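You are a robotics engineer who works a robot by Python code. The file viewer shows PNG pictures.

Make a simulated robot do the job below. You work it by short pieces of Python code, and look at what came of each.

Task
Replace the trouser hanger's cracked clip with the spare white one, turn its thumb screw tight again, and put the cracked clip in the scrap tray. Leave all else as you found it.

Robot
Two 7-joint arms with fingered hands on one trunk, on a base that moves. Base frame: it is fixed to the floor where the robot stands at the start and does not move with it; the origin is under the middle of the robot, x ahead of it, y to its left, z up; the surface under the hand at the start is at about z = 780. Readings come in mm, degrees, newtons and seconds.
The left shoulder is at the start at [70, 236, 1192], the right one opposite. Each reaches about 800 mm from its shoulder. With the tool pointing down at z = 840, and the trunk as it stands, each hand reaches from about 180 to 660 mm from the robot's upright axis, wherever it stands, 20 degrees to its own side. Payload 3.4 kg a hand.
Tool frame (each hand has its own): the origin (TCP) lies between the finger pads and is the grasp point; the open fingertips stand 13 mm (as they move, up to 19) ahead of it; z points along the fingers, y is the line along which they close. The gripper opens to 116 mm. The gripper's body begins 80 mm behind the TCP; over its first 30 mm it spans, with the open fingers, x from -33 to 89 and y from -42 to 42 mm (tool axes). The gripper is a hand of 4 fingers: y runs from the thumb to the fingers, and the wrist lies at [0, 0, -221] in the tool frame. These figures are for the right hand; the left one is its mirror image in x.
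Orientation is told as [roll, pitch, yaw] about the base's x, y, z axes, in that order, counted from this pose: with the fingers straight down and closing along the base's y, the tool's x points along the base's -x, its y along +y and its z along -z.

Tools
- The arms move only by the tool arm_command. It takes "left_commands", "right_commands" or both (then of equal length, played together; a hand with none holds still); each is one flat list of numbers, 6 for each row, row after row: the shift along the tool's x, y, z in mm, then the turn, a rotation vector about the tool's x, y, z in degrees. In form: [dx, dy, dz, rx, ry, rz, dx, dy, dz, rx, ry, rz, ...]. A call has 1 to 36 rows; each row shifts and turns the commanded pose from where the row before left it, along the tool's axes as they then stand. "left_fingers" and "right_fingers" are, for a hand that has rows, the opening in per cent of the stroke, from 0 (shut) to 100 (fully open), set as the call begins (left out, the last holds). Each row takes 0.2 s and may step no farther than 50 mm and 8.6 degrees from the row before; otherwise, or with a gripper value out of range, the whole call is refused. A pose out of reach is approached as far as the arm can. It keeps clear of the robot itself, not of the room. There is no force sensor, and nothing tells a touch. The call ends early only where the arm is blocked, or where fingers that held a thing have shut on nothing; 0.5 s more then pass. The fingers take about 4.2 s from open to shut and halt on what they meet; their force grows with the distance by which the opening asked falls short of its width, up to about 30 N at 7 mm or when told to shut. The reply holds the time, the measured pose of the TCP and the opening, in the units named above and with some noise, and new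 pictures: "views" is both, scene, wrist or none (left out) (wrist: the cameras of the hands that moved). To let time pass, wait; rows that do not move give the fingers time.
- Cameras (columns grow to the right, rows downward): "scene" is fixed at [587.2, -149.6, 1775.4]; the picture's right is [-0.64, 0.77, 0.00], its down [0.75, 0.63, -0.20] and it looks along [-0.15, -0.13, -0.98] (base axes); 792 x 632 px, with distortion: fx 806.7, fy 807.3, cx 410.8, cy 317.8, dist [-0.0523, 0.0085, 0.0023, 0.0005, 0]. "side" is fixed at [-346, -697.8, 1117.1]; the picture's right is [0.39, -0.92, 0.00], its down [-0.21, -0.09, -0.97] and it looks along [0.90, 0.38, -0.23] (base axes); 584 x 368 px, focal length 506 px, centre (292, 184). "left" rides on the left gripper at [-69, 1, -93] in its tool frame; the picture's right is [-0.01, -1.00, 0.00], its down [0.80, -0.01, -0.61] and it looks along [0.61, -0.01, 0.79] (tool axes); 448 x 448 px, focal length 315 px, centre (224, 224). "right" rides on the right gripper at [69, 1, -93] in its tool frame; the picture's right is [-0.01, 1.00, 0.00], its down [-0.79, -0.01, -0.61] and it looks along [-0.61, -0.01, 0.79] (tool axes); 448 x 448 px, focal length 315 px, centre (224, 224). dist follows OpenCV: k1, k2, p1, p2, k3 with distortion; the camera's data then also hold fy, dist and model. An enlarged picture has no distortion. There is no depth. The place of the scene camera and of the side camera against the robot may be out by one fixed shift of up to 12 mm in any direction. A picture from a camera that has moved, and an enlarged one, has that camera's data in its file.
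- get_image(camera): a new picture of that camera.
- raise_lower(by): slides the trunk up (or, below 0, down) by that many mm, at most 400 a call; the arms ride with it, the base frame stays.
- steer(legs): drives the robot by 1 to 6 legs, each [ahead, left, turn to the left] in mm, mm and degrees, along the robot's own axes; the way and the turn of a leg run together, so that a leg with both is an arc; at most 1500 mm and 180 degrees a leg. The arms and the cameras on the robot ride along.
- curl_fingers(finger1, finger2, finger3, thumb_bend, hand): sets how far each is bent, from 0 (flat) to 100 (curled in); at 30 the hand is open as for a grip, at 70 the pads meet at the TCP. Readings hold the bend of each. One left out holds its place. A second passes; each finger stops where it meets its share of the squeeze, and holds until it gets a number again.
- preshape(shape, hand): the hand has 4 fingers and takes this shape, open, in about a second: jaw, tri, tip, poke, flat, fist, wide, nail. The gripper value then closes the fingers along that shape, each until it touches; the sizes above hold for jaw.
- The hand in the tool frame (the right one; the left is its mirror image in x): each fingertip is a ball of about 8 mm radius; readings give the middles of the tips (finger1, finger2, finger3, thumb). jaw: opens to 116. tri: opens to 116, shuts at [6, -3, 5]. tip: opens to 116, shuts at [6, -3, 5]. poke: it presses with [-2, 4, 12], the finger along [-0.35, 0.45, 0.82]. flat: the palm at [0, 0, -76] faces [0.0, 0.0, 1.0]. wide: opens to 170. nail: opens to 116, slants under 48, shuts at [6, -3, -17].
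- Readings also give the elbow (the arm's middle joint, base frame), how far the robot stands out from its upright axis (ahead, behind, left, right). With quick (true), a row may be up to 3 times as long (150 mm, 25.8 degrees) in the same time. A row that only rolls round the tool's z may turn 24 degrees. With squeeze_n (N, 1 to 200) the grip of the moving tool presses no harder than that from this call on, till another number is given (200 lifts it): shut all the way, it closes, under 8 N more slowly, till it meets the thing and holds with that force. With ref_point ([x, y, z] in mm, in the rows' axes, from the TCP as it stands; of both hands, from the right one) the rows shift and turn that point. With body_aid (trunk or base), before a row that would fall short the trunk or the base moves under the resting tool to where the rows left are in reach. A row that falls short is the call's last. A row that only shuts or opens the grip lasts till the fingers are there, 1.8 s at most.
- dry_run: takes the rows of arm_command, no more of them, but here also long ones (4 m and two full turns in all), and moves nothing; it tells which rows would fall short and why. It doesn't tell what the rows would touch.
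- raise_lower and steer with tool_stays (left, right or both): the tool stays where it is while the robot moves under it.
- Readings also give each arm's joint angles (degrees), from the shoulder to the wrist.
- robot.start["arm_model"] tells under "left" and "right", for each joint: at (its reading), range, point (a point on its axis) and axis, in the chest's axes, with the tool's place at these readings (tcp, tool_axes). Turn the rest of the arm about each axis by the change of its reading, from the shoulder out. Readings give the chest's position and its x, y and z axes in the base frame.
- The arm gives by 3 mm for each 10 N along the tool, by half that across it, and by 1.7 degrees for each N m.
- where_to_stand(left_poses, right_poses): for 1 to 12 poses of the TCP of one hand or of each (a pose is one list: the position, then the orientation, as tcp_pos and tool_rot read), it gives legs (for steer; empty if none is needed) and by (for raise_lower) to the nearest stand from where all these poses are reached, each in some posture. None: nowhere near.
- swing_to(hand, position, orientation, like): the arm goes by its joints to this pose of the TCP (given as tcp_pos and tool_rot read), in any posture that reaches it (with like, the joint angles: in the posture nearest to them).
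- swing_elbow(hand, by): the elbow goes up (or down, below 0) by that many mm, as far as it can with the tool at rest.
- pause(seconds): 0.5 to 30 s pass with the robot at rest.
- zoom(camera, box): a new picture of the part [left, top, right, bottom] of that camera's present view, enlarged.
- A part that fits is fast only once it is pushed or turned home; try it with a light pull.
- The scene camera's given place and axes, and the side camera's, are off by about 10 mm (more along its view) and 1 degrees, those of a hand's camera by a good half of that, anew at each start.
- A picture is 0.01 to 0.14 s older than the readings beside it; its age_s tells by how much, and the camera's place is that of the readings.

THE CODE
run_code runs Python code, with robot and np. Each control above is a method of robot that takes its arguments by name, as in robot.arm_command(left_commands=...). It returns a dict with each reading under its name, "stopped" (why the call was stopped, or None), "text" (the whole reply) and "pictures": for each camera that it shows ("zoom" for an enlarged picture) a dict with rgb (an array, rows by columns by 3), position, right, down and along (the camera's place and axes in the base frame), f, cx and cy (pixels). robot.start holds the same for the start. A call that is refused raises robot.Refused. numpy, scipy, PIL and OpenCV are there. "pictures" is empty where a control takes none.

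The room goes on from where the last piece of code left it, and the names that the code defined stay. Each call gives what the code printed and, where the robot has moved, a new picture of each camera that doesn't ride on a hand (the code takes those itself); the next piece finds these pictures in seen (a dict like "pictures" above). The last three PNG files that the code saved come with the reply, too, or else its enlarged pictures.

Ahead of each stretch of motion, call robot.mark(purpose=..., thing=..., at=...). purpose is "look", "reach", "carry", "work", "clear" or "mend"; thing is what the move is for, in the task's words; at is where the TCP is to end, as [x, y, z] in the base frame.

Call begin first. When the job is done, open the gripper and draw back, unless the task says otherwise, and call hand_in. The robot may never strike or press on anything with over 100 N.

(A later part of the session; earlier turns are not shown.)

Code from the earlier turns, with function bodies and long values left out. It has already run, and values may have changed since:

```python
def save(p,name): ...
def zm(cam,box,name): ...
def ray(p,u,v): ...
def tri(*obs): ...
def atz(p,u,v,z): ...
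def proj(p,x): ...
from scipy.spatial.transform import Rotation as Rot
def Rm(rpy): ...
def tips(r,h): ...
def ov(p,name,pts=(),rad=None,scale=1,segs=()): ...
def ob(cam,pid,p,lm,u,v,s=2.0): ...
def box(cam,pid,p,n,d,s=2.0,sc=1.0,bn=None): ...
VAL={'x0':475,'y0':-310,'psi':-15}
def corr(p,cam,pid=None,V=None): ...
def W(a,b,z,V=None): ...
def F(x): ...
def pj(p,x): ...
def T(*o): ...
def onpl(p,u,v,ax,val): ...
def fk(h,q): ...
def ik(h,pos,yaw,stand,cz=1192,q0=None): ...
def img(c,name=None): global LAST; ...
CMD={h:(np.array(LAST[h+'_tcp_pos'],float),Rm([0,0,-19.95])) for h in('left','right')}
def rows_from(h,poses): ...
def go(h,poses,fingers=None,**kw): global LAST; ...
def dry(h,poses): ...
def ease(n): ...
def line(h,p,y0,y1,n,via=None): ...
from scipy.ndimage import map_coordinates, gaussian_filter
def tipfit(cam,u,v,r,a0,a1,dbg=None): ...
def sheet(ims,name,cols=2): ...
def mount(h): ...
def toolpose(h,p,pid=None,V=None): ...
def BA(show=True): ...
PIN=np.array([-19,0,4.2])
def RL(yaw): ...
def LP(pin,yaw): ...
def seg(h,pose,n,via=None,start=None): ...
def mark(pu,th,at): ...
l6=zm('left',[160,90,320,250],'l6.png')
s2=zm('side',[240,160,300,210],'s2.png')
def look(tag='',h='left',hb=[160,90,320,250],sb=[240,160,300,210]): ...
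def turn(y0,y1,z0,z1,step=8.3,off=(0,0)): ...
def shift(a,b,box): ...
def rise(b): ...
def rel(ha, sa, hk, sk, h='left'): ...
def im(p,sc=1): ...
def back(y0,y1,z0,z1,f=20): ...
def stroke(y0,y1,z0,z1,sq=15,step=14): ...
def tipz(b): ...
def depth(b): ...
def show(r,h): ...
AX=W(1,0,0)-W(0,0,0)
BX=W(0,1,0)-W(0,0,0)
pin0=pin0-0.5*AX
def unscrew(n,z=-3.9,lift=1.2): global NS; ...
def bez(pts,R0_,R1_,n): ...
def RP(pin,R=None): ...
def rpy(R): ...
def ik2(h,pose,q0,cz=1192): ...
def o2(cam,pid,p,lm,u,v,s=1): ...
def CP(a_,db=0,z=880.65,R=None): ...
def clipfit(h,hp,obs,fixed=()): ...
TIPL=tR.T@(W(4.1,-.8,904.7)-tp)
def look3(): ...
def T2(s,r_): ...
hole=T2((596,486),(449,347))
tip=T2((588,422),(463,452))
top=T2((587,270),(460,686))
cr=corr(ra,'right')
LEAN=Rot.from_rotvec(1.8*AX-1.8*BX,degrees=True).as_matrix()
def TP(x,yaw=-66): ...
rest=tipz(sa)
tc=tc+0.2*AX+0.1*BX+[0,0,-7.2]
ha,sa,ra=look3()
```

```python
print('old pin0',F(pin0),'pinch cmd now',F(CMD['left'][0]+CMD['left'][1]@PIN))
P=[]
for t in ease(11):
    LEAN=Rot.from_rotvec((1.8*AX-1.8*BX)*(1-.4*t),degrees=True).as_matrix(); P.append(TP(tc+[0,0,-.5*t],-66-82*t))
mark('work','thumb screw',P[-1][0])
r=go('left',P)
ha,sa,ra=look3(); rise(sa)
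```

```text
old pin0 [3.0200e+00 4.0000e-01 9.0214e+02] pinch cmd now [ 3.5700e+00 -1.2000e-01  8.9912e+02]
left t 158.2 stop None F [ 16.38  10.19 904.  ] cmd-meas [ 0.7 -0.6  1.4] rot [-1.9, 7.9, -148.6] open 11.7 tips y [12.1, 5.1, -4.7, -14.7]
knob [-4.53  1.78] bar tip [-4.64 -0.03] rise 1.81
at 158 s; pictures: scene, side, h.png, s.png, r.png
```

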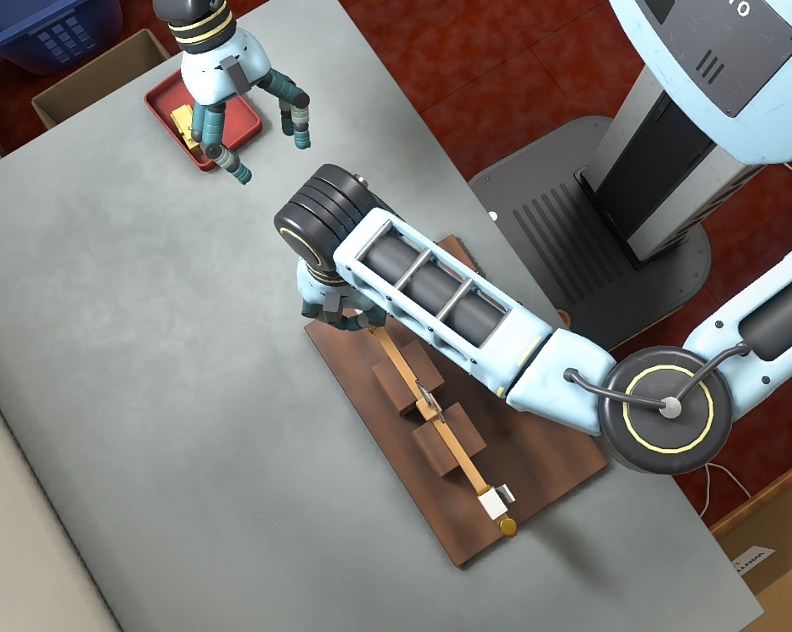

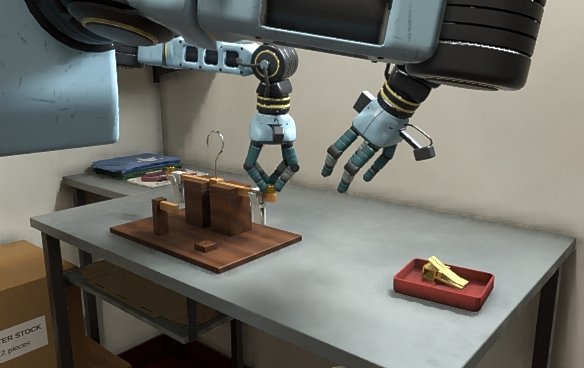

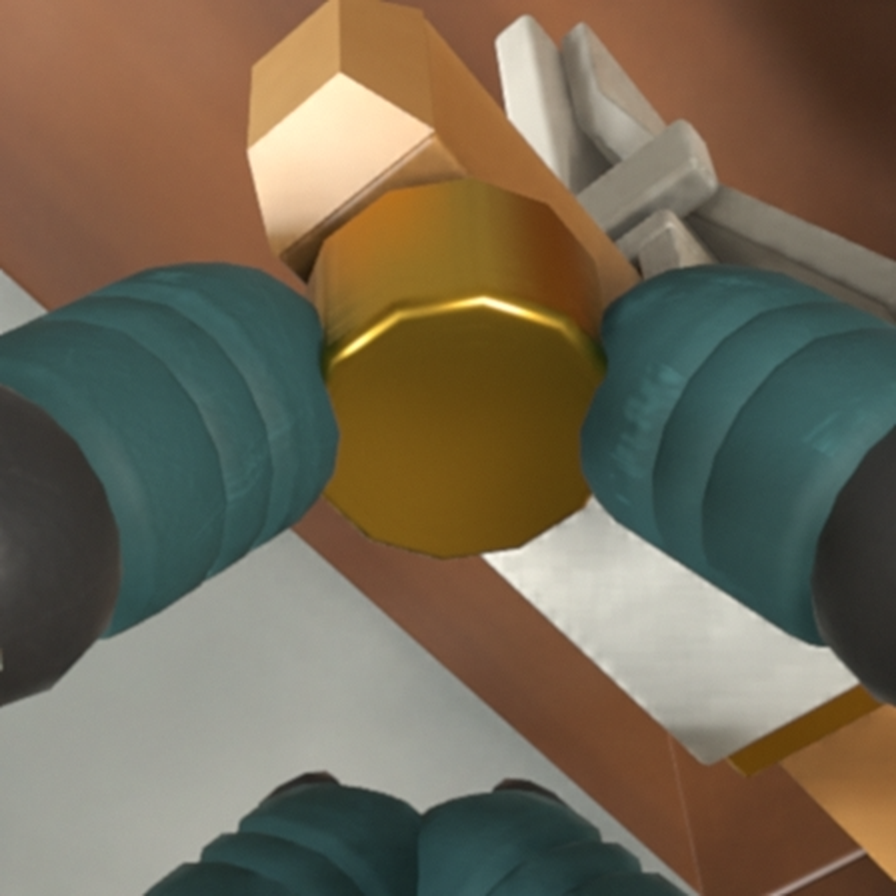

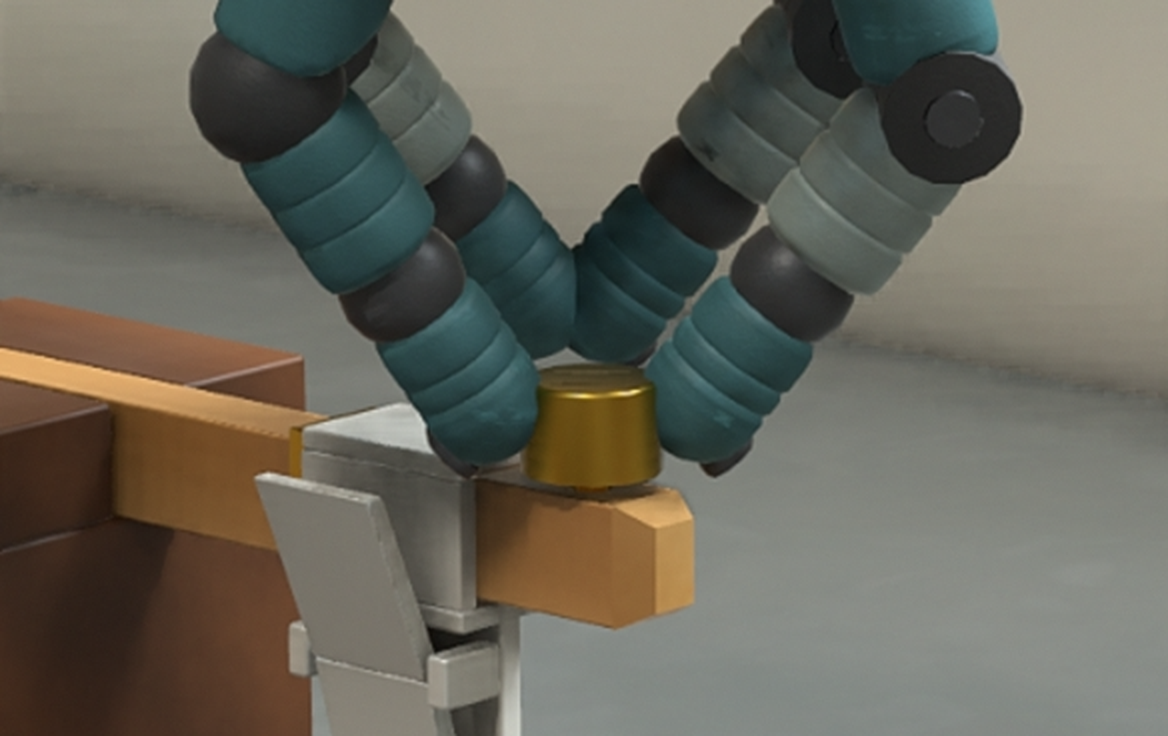

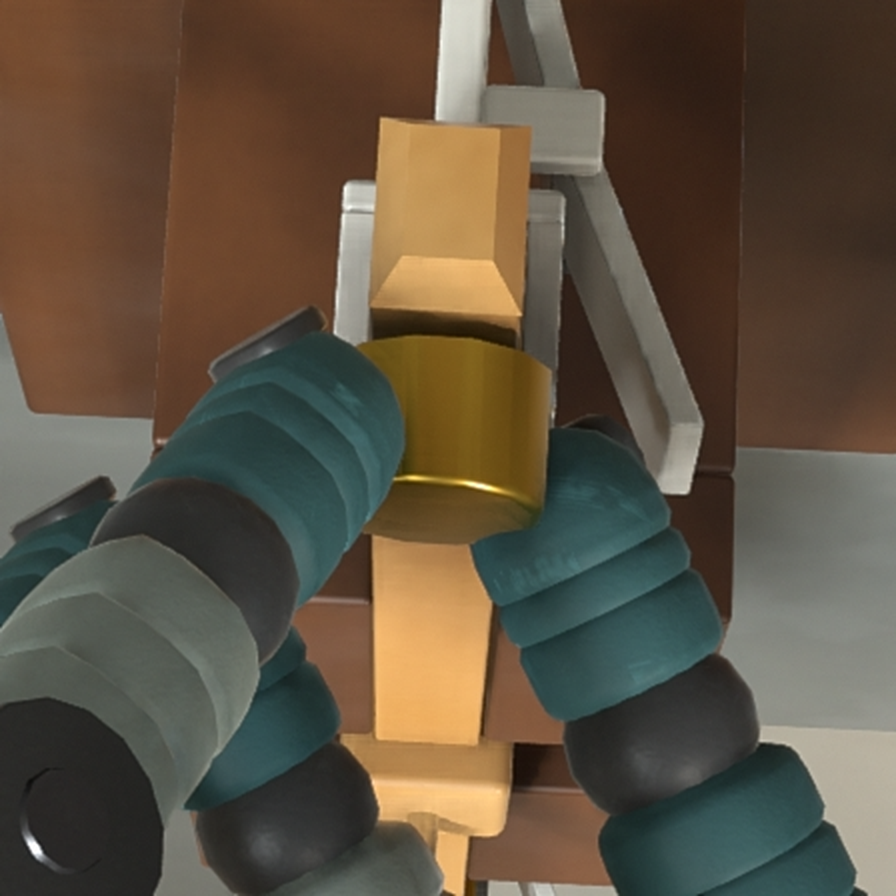

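```python
pin0=W(3.0,-2.0,902.14); YA,YB=-148,-66; NT=1; RISE=1.8; zc_=-3.4
def risev(b):
    k=shift(s2,b,(596,366,680,412)); t=tipz(b); return round(float(k[1]-t[1]),2),t
def screw(n,sq=15,dz=-4.1):
    global NT,RISE,zc_,ha,sa,ra
    HS=[];SS=[]
    for i in range(n):
        z=max(RISE,0)+dz
        mark('work','thumb screw',LP(pin0+[0,0,z],YB)[0])
        r=back(YA,YB,zc_,z); zc_=z
        ha,sa,ra=look3(); HS.append(im(ha));SS.append(im(ra))
        if r['stopped']: break
        mark('work','thumb screw',LP(pin0+[0,0,z-.2],YA)[0])
        r=stroke(YB,YA,z,z-.2,sq=sq); NT+=1; zc_=z-.2
        ha,sa,ra=look3(); HS.append(im(ha));SS.append(im(ra)); m,t=risev(sa); RISE-=.16; print('stroke',NT,'rise',m,'expected',round(RISE,2),'bar tip',t)
        ft=r['left_fingertips']
        if r['stopped'] or abs(m-RISE)>.45 or ft[0][1]-ft[3][1]<24 or abs(t[1])>2.5: break
    sheet(HS,'h.png'); sheet(SS,'r.png')
screw(2)
```

```text
left t 160.8 stop None F [ 17.14 -15.66 905.8 ] cmd-meas [ 1.5 -0.9  0.8] rot [-0.1, 8.3, -66.2] open 22.2 tips y [20.1, 19.8, -19.4, -19.4]
left t 164.0 stop None F [ 17.17   9.01 905.4 ] cmd-meas [ 0.8 -0.7  1. ] rot [0.0, 7.9, -148.1] open 8.5 tips y [15.0, 4.7, -5.5, -12.8]
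stroke 2 rise 1.28 expected 1.64 bar tip [-3.24  0.51]
left t 166.4 stop None F [ 17.47 -13.57 904.8 ] cmd-meas [-0.6 -0.6  1.7] rot [-0.3, 8.2, -66.1] open 23.0 tips y [18.8, 18.8, -20.0, -20.4]
left t 169.8 stop None F [ 16.38   8.83 905.8 ] cmd-meas [1.2 0.  0.5] rot [-0.5, 7.8, -147.8] open 10.6 tips y [13.6, 4.8, -4.7, -14.6]
stroke 3 rise 1.69 expected 1.48 bar tip [-4.69  1.15]
at 170 s; pictures: scene, side, s.png, h.png, r.png
```

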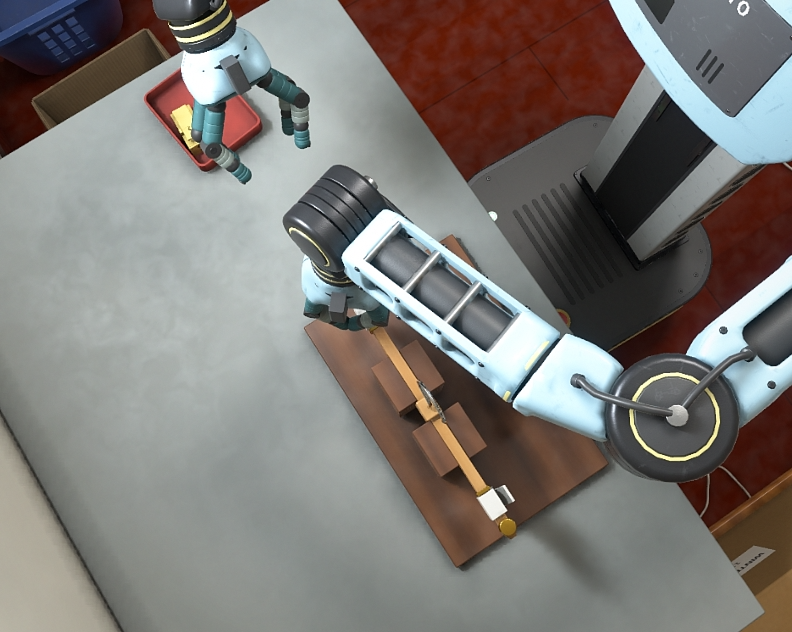

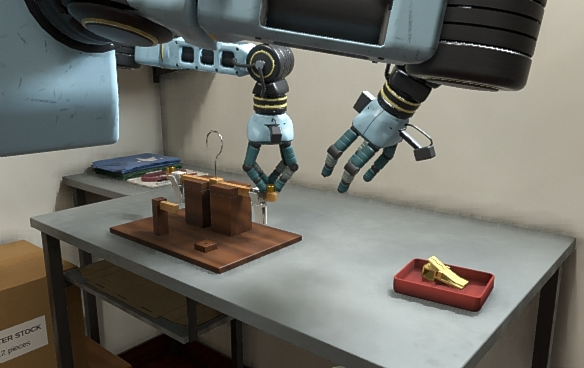

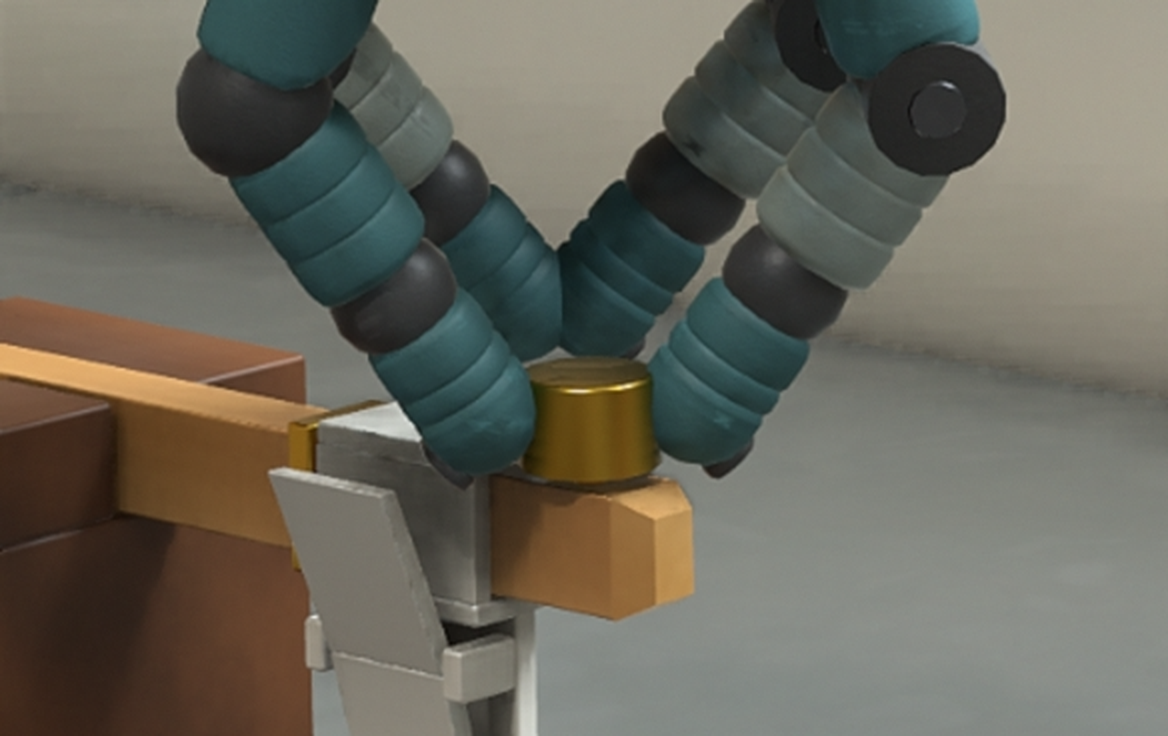

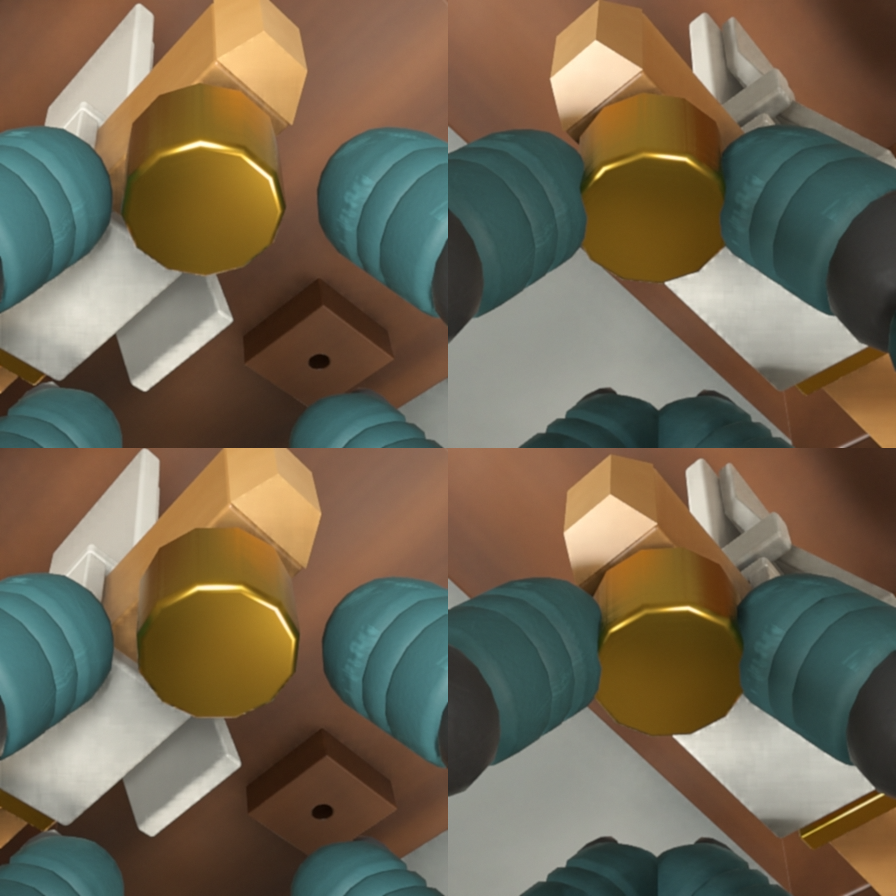

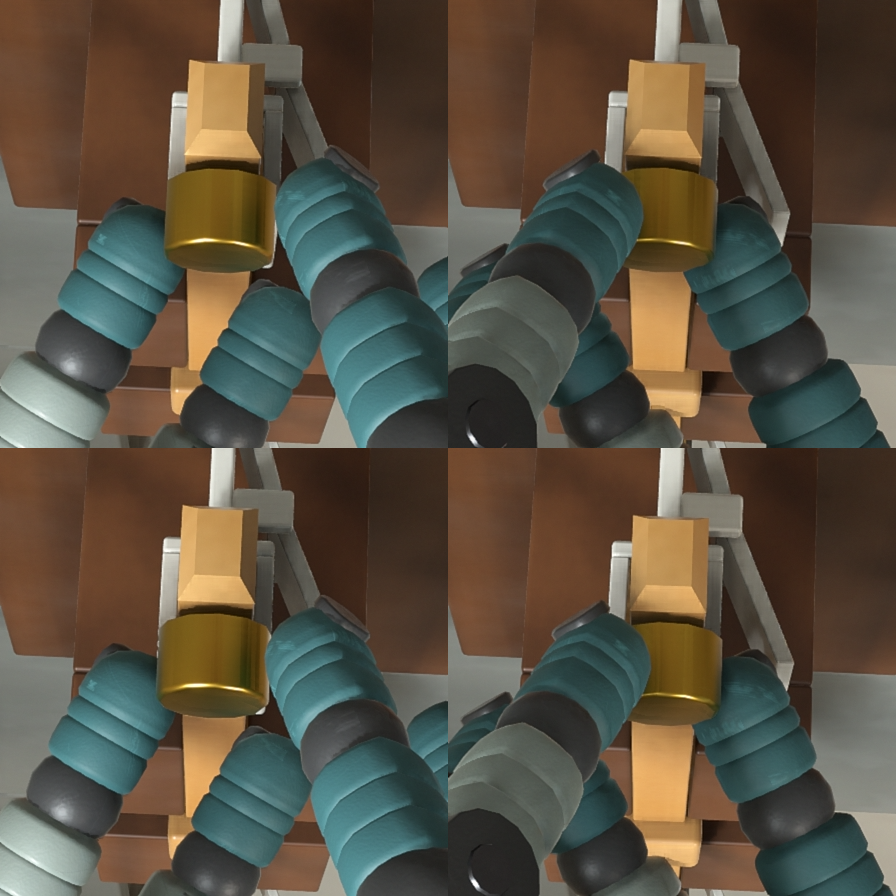

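```python
def risev(b):
    t=tipz(b); u=int(round(313+t[0]*3.87)); 
    def edge(p,u,v0):
        g=p['rgb'][v0-14:v0+8,u-6:u+7,:2].astype(float).mean((1,2)); i=np.argmax(g); w=np.clip(g[max(i-2,0):i+3]-g[max(i-2,0):i+3].min(),0,None); return v0-14+max(i-2,0)+(w*np.arange(len(w))).sum()/w.sum()
    v=edge(b,u,int(round(204-t[1]*3.77))); return round(float((edge(s2,313,204)-v)/3.77-t[1]),2),t
print(risev(sa))
screw(4)
```

```text
(1.6, array([-4.69,  1.15]))
left t 172.2 stop None F [ 17.43 -14.71 905.  ] cmd-meas [ 0.5 -0.9  1.3] rot [-0.2, 8.2, -65.9] open 22.6 tips y [18.2, 20.2, -19.1, -20.2]
left t 175.7 stop None F [ 17.1    9.14 904.8 ] cmd-meas [ 0.7 -0.6  1.3] rot [-0.5, 7.7, -147.8] open 8.7 tips y [14.6, 6.0, -5.7, -13.2]
stroke 4 rise 1.4 expected 1.32 bar tip [-3.81 -0.28]
left t 178.1 stop None F [ 17.42 -15.43 904.1 ] cmd-meas [ 1.2 -1.1  2.1] rot [0.0, 8.2, -65.8] open 23.0 tips y [19.6, 19.2, -19.7, -20.3]
left t 181.4 stop None F [ 18.2    9.64 903.6 ] cmd-meas [-0.1 -1.5  2.4] rot [-0.5, 7.8, -148.2] open 10.6 tips y [12.9, 5.3, -4.7, -14.9]
stroke 5 rise 1.3 expected 1.16 bar tip [-5.53  1.51]
left t 183.9 stop None F [ 18.47 -13.35 905.6 ] cmd-meas [-1.1 -1.5  0.4] rot [-0.2, 8.5, -66.1] open 24.1 tips y [20.0, 20.0, -20.2, -18.8]
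left t 187.3 stop None F [ 16.88   9.1  903.  ] cmd-meas [ 0.8 -0.4  2.8] rot [-0.4, 7.8, -148.0] open 10.2 tips y [13.9, 5.4, -5.5, -13.9]
stroke 6 rise 1.01 expected 1.0 bar tip [-5.03 -0.08]
left t 189.7 stop None F [ 18.09 -14.59 903.7 ] cmd-meas [ 0.2 -1.5  2.1] rot [-0.2, 8.4, -66.1] open 24.7 tips y [20.1, 19.2, -20.1, -19.0]
left t 193.6 stop None F [ 17.34   8.54 904.  ] cmd-meas [ 1.2 -1.   1.6] rot [-0.1, 8.1, -148.0] open 10.3 tips y [14.0, 5.9, -6.1, -15.1]
stroke 7 rise 1.02 expected 0.84 bar tip [-5.17  0.65]
at 194 s; pictures: scene, side, s.png, h.png, r.png
```

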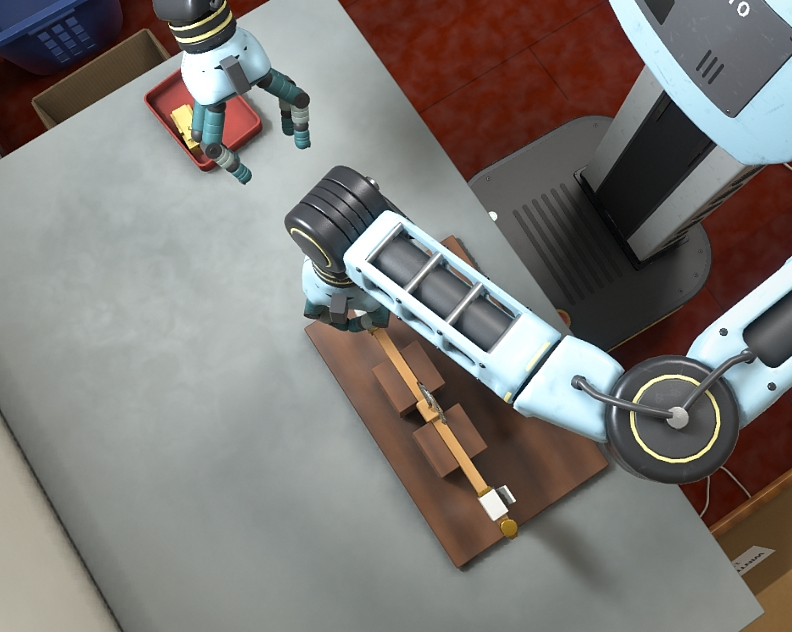

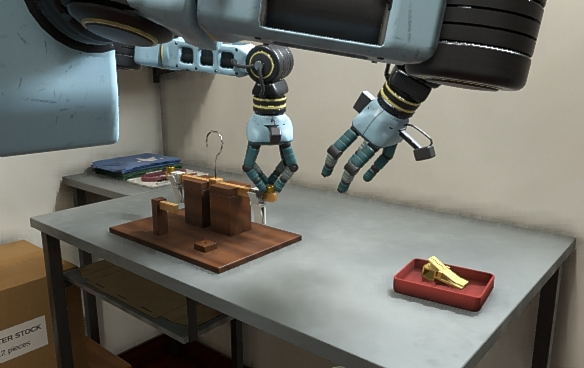

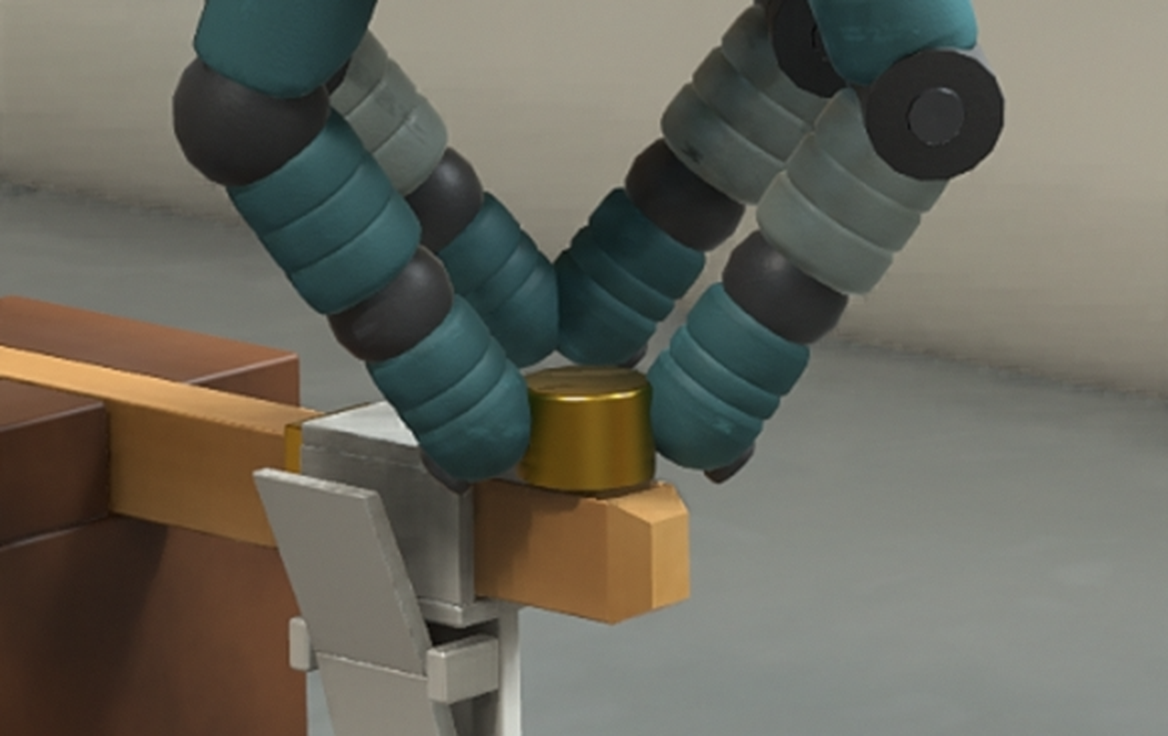

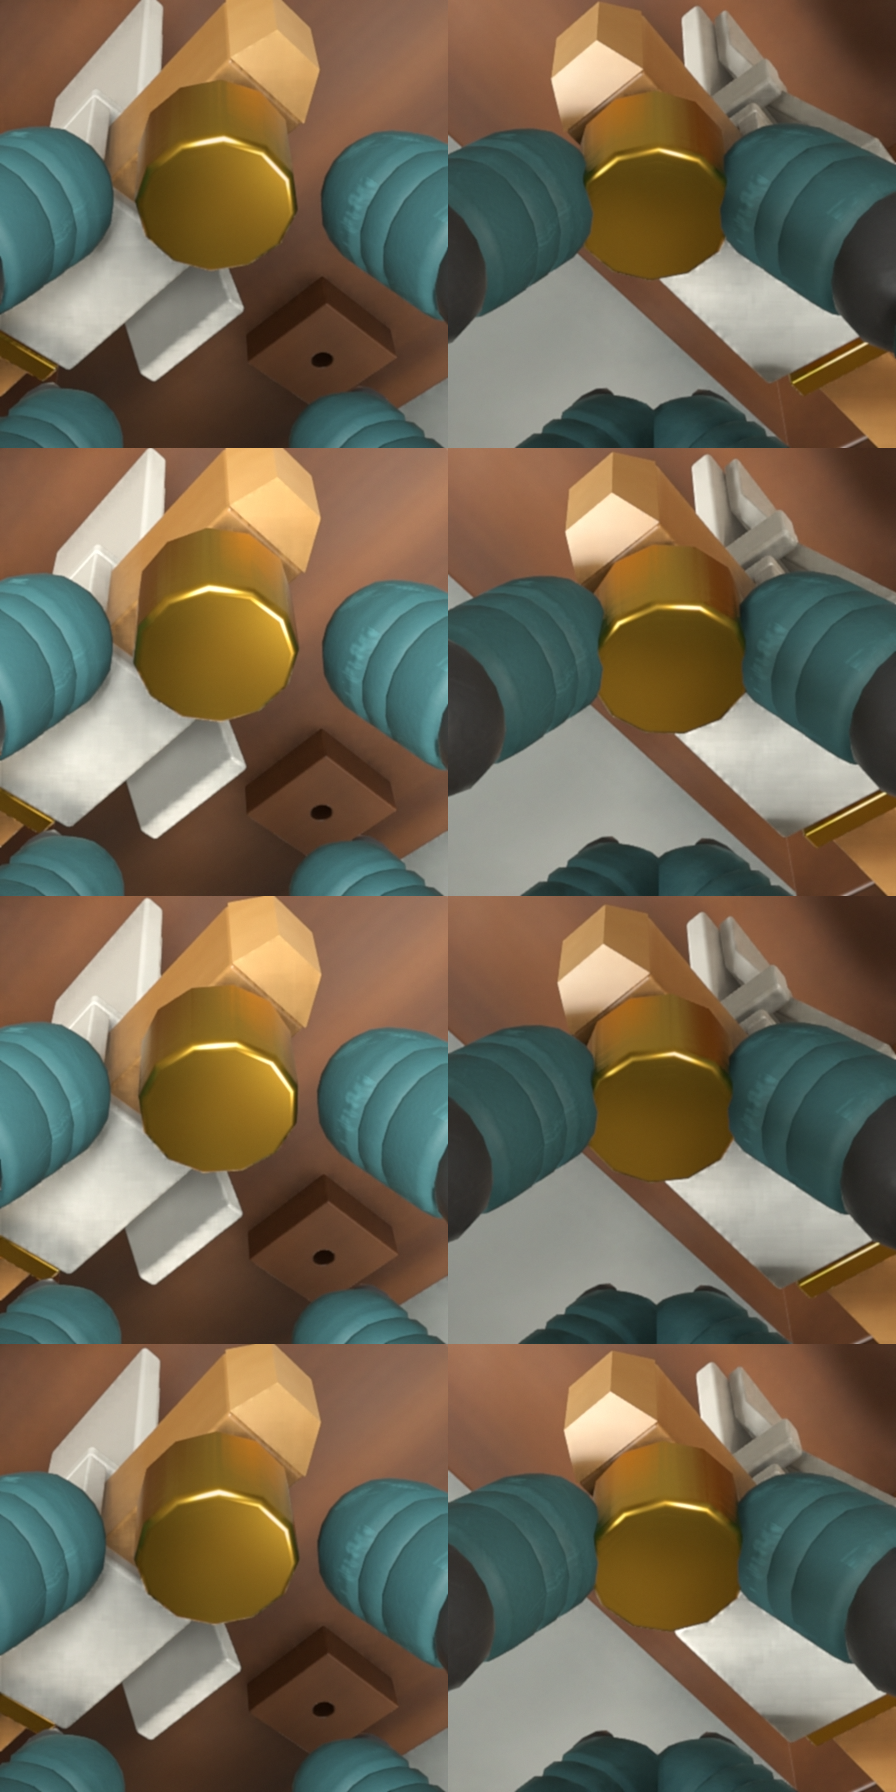

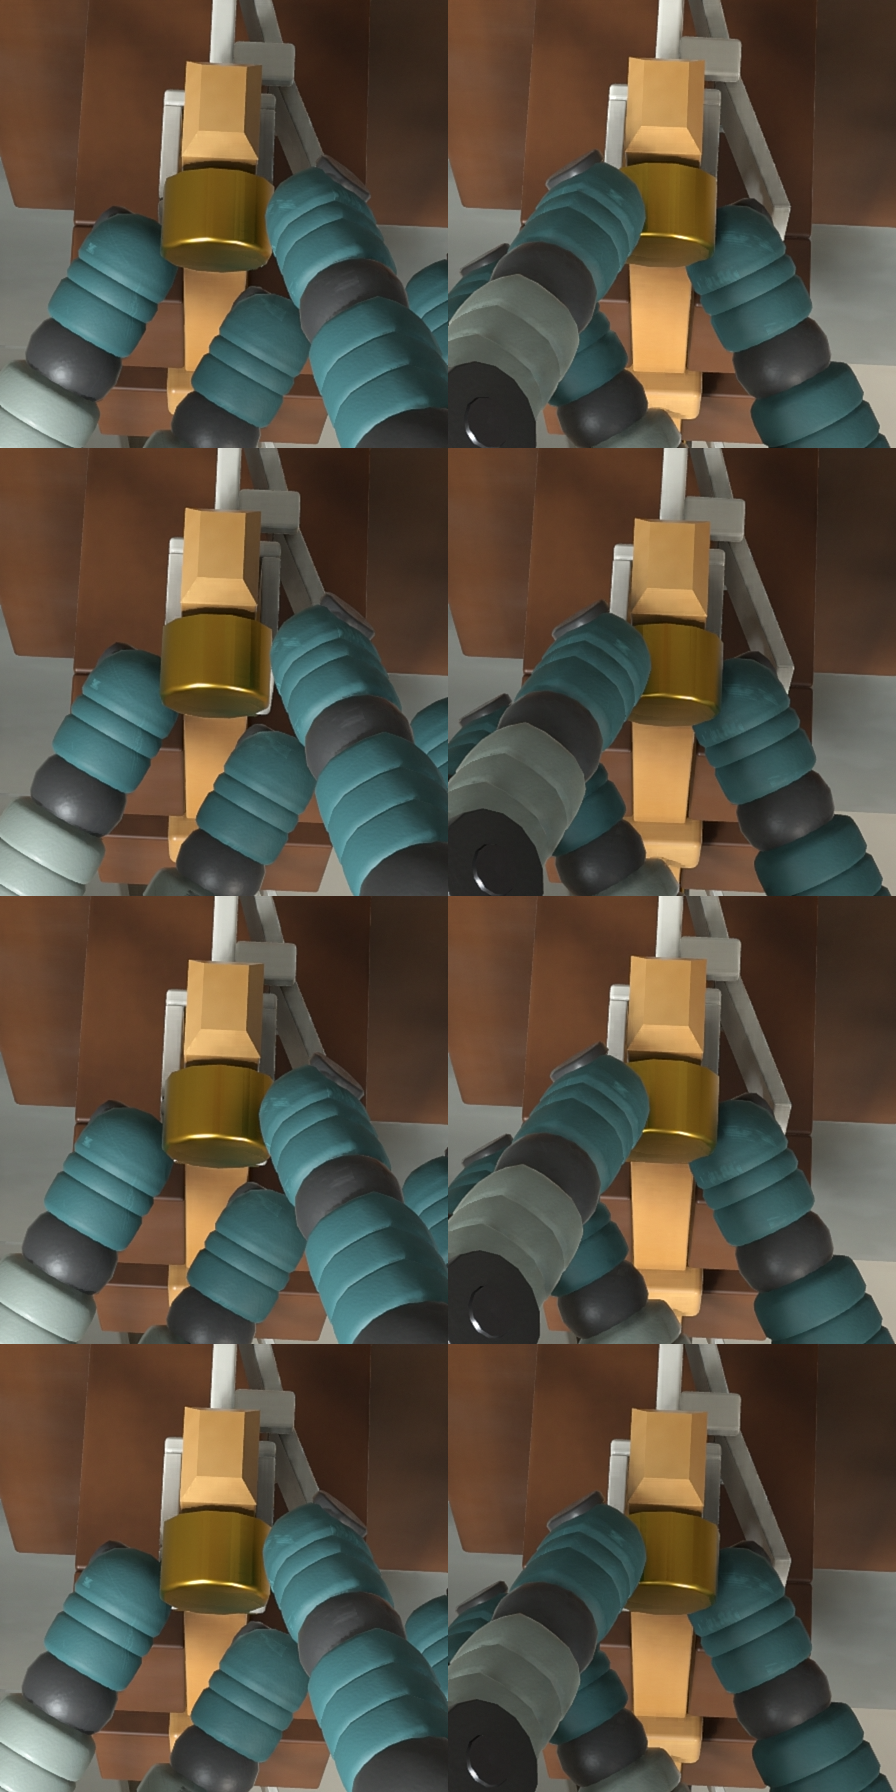

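```python
RISE=.95; pin0=pin0-.3*AX
screw(5,dz=-4.0)
```

```text
left t 196.2 stop None F [ 17.05 -13.54 904.  ] cmd-meas [-0.6 -0.5  1.9] rot [-0.1, 8.5, -66.0] open 25.0 tips y [20.6, 19.2, -19.6, -19.2]
left t 199.8 stop None F [ 17.64  10.23 903.2 ] cmd-meas [-0.6 -1.   2.5] rot [-0.5, 8.1, -148.4] open 10.8 tips y [14.2, 4.9, -5.2, -14.8]
stroke 8 rise 0.88 expected 0.79 bar tip [-5.11  0.64]
left t 202.4 stop None F [ 17.47 -14.93 904.2 ] cmd-meas [ 0.6 -1.3  1.5] rot [-0.3, 8.2, -66.1] open 22.6 tips y [20.2, 19.0, -18.6, -19.4]
left t 205.6 stop None F [ 18.86   9.43 903.8 ] cmd-meas [-0.2 -2.4  1.7] rot [-0.5, 7.9, -148.2] open 8.4 tips y [15.3, 6.2, -5.2, -11.7]
stroke 9 rise 0.72 expected 0.63 bar tip [-4.18  0.97]
left t 208.3 stop None F [ 18.81 -14.29 903.8 ] cmd-meas [-0.4 -2.4  1.8] rot [-0.3, 8.3, -65.6] open 24.5 tips y [18.8, 19.5, -20.5, -20.5]
left t 211.9 stop None F [ 18.09   9.98 902.6 ] cmd-meas [-0.5 -1.5  2.8] rot [-0.4, 8.0, -148.0] open 9.9 tips y [14.1, 4.0, -6.3, -13.9]
stroke 10 rise 0.44 expected 0.47 bar tip [-5.52  0.42]
left t 214.3 stop None F [ 18.99 -12.67 903.2 ] cmd-meas [-2.  -2.1  2.2] rot [0.0, 8.4, -65.9] open 24.8 tips y [20.7, 19.4, -18.5, -20.2]
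left t 218.0 stop None F [ 17.97  10.96 902.4 ] cmd-meas [-1.4 -1.1  2.8] rot [-0.4, 7.9, -148.3] open 11.6 tips y [13.5, 3.4, -6.4, -15.9]
stroke 11 rise 0.29 expected 0.31 bar tip [-6.66  0.66]
left t 220.3 stop None F [ 19.82 -14.08 902.9 ] cmd-meas [-0.9 -3.3  2.4] rot [-0.1, 8.4, -66.0] open 24.4 tips y [19.2, 20.6, -20.0, -20.3]
left t 223.9 stop None F [ 18.74   9.37 902.9 ] cmd-meas [-0.1 -2.3  2.2] rot [-0.1, 8.1, -148.0] open 11.2 tips y [12.2, 3.8, -5.8, -14.8]
stroke 12 rise 0.13 expected 0.15 bar tip [-7.25  2.33]
at 224 s; pictures: scene, side, s.png
```

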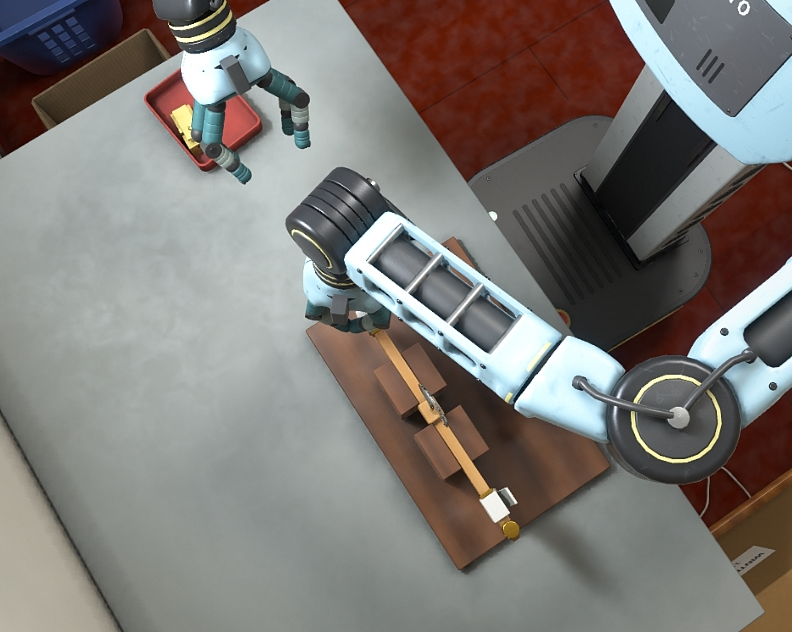

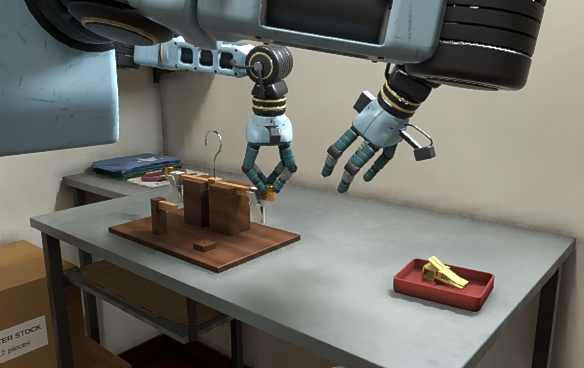

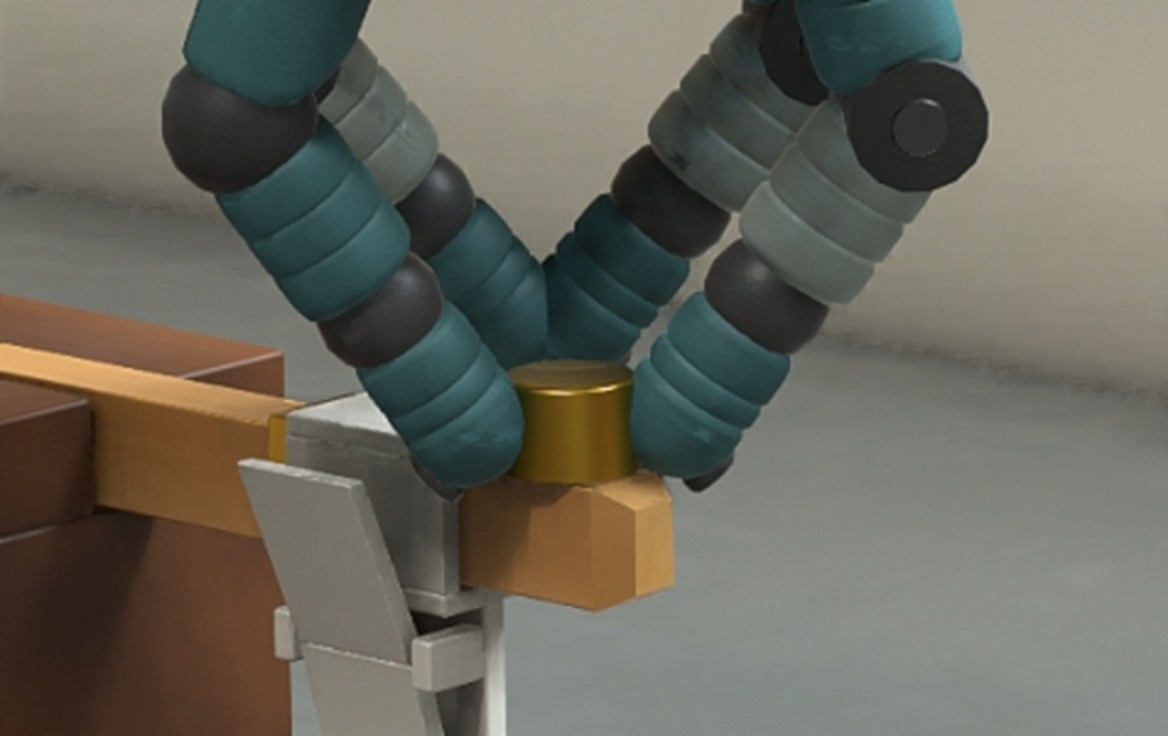

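```python
sheet([im(ha),im(ra)],'prev.png')
YB=-70; z=-3.2
mark('work','thumb screw',LP(pin0+[0,0,z],YB)[0])
r=back(YA,YB,zc_,z); zc_=z
ha,sa,ra=look3()
```

```text
left t 226.2 stop None F [ 21.72 -14.03 903.2 ] cmd-meas [-0.3 -4.6  2.5] rot [-0.3, 8.2, -70.1] open 23.1 tips y [19.9, 18.8, -20.1, -20.6]
at 226 s; pictures: scene, side, h.png, s.png, r.png
```

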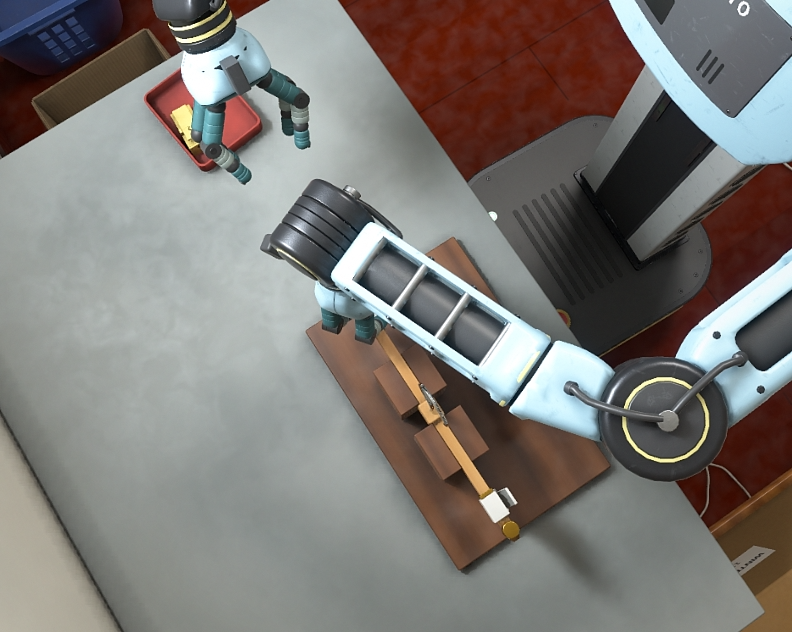

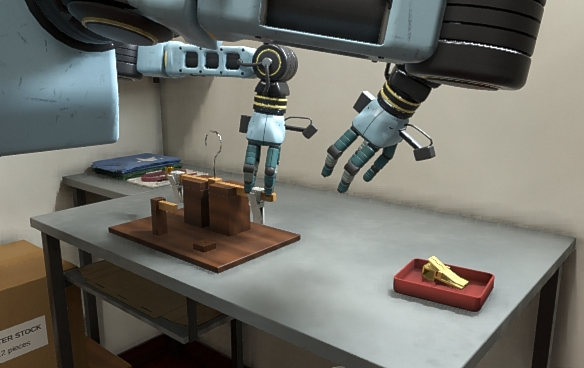

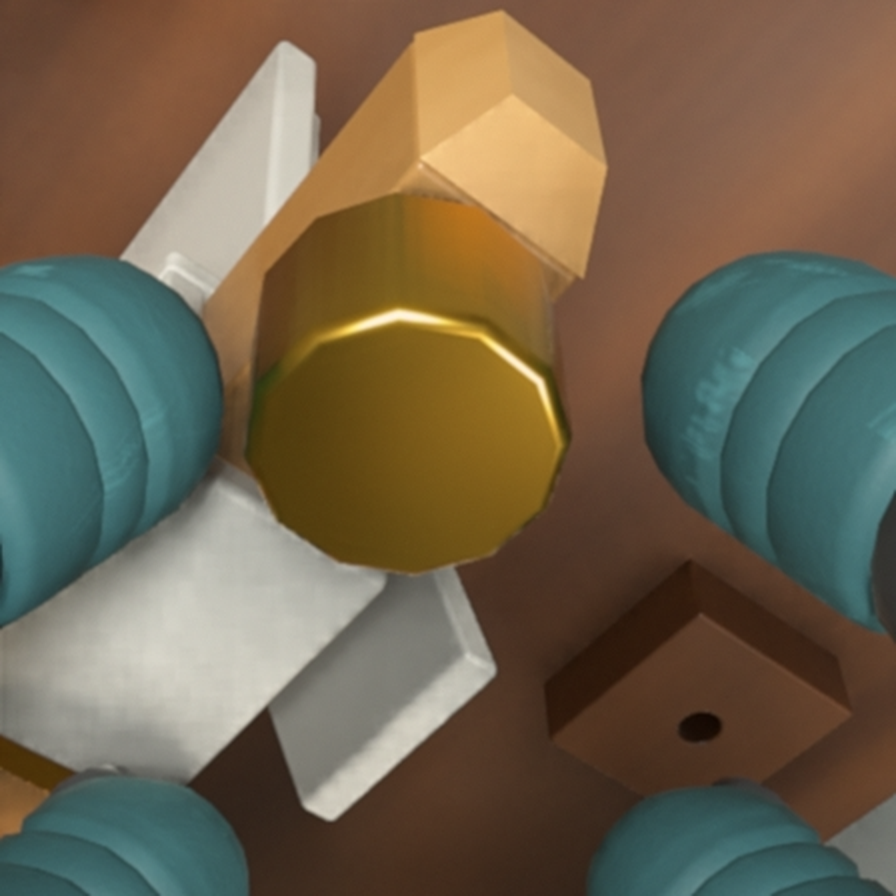

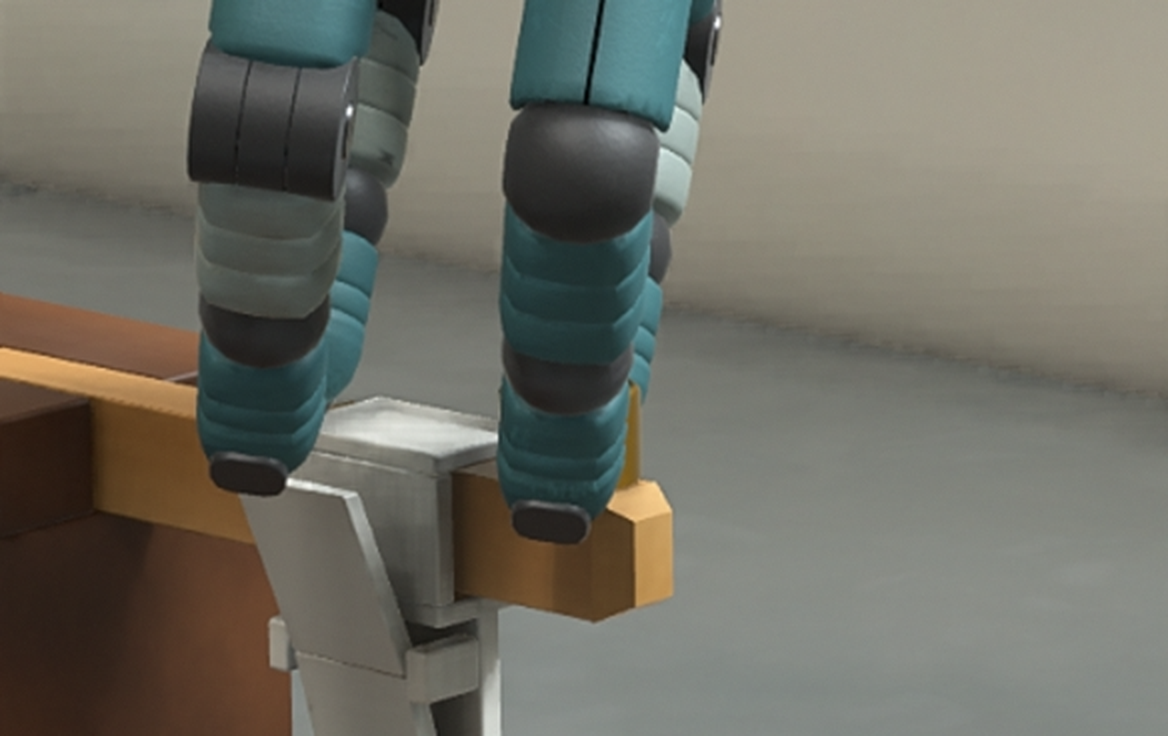

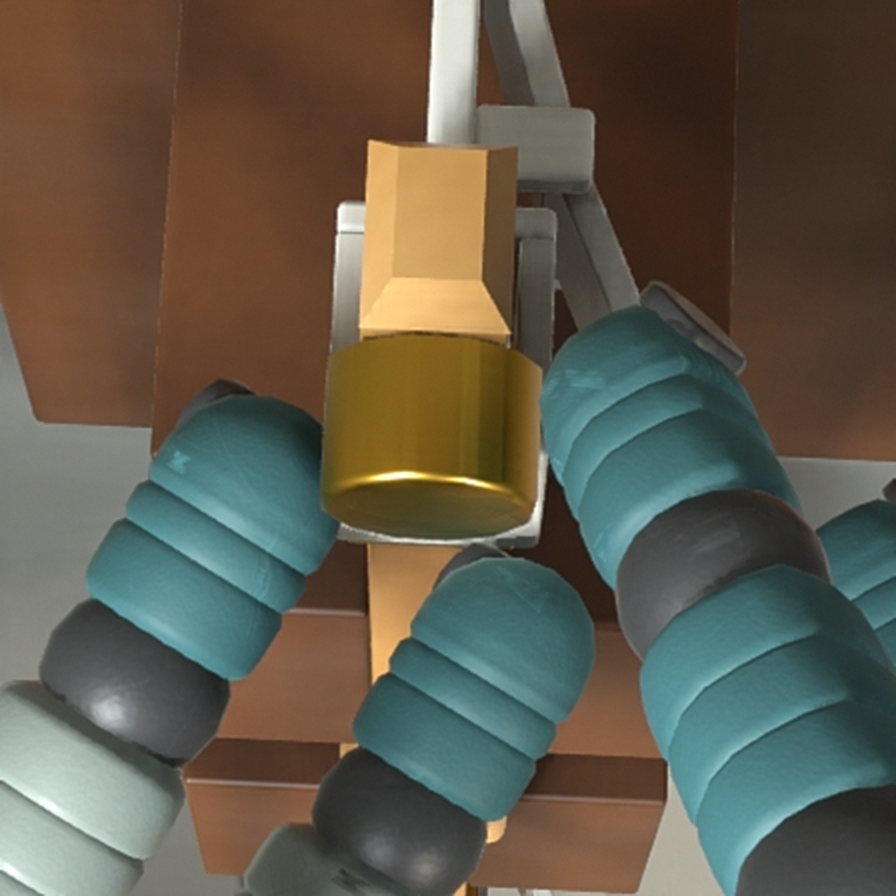

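```python
def knobang(p):
    c=corr(p,'left'); g=gaussian_filter(p['rgb'].astype(float).sum(2),.7); ridge=g-gaussian_filter(g,4); zt=toolpose('left',p)[0][2]-3.0
    x0=atz(c,215,218,zt); th=np.radians(np.arange(-50,51,2.0)); base=np.arctan2(c['position'][1]-x0[1],c['position'][0]-x0[0]); A=base+th
    def score(x):
        rr=x[3]*np.cos(np.pi/12)/np.cos((A-np.radians(x[2]))%(np.pi/6)-np.pi/12)
        X=np.c_[x0[0]+x[0]+rr*np.cos(A),x0[1]+x[1]+rr*np.sin(A),np.full(len(A),zt)]-c['position']; w=X@c['along']
        return -np.sqrt(np.clip(map_coordinates(ridge,[c['cy']+c['f']*(X@c['down'])/w-.5,c['cx']+c['f']*(X@c['right'])/w-.5],order=1),0,None)+1).mean()
    from scipy.optimize import differential_evolution
    s=differential_evolution(score,[(-3,3),(-3,3),(-5,35),(8.2,8.9)],seed=1,tol=1e-4,popsize=25)
    return round((s.x[2]-VAL['psi'])%30,1)
print('at first',knobang(l6),'now',knobang(ha))
pin0=pin0+1.4*RL(YB)[:,1]; z=-2.6; zc_=z
mark('work','thumb screw',LP(pin0+[0,0,z],-145)[0])
HS=[im(ha)]; prev=knobang(ha); y=YB
for i in range(3):
    P=turn(y,y-25,z,z)
    if i==0: r=go('left',[LP(pin0+[0,0,z],y)]*8+P,fingers=0,squeeze_n=30)
    else: r=go('left',P)
    y-=25; ha,sa,ra=look3(); HS.append(im(ha)); k=knobang(ha); d=(prev-k+2)%30-2; prev=k
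    print('yaw',y,'knob',k,'turned',round(d,1))
    if d<15 or r['stopped']: break
sheet(HS,'hh.png')
```

```text
at first 0.2 now 12.3
left t 229.4 stop None F [ 24.53  -4.85 903.7 ] cmd-meas [-0.8 -3.1  2.6] rot [-0.1, 8.2, -94.9] open 8.3 tips y [14.3, 3.9, -4.4, -11.9]
yaw -95 knob 15.4 turned 26.9
left t 230.9 stop None F [ 24.65   3.06 903.5 ] cmd-meas [-0.8 -3.2  2.8] rot [-0.1, 8.1, -120.0] open 8.2 tips y [14.3, 3.9, -4.4, -11.9]
yaw -120 knob 21.8 turned 23.6
left t 232.4 stop None F [ 20.99   9.2  903.  ] cmd-meas [ 0.2 -3.3  3.3] rot [-0.3, 7.9, -144.9] open 8.3 tips y [14.3, 3.9, -4.4, -13.0]
yaw -145 knob 27.7 turned 24.1
at 232 s; pictures: scene, side, s.png, r.png, hh.png
```

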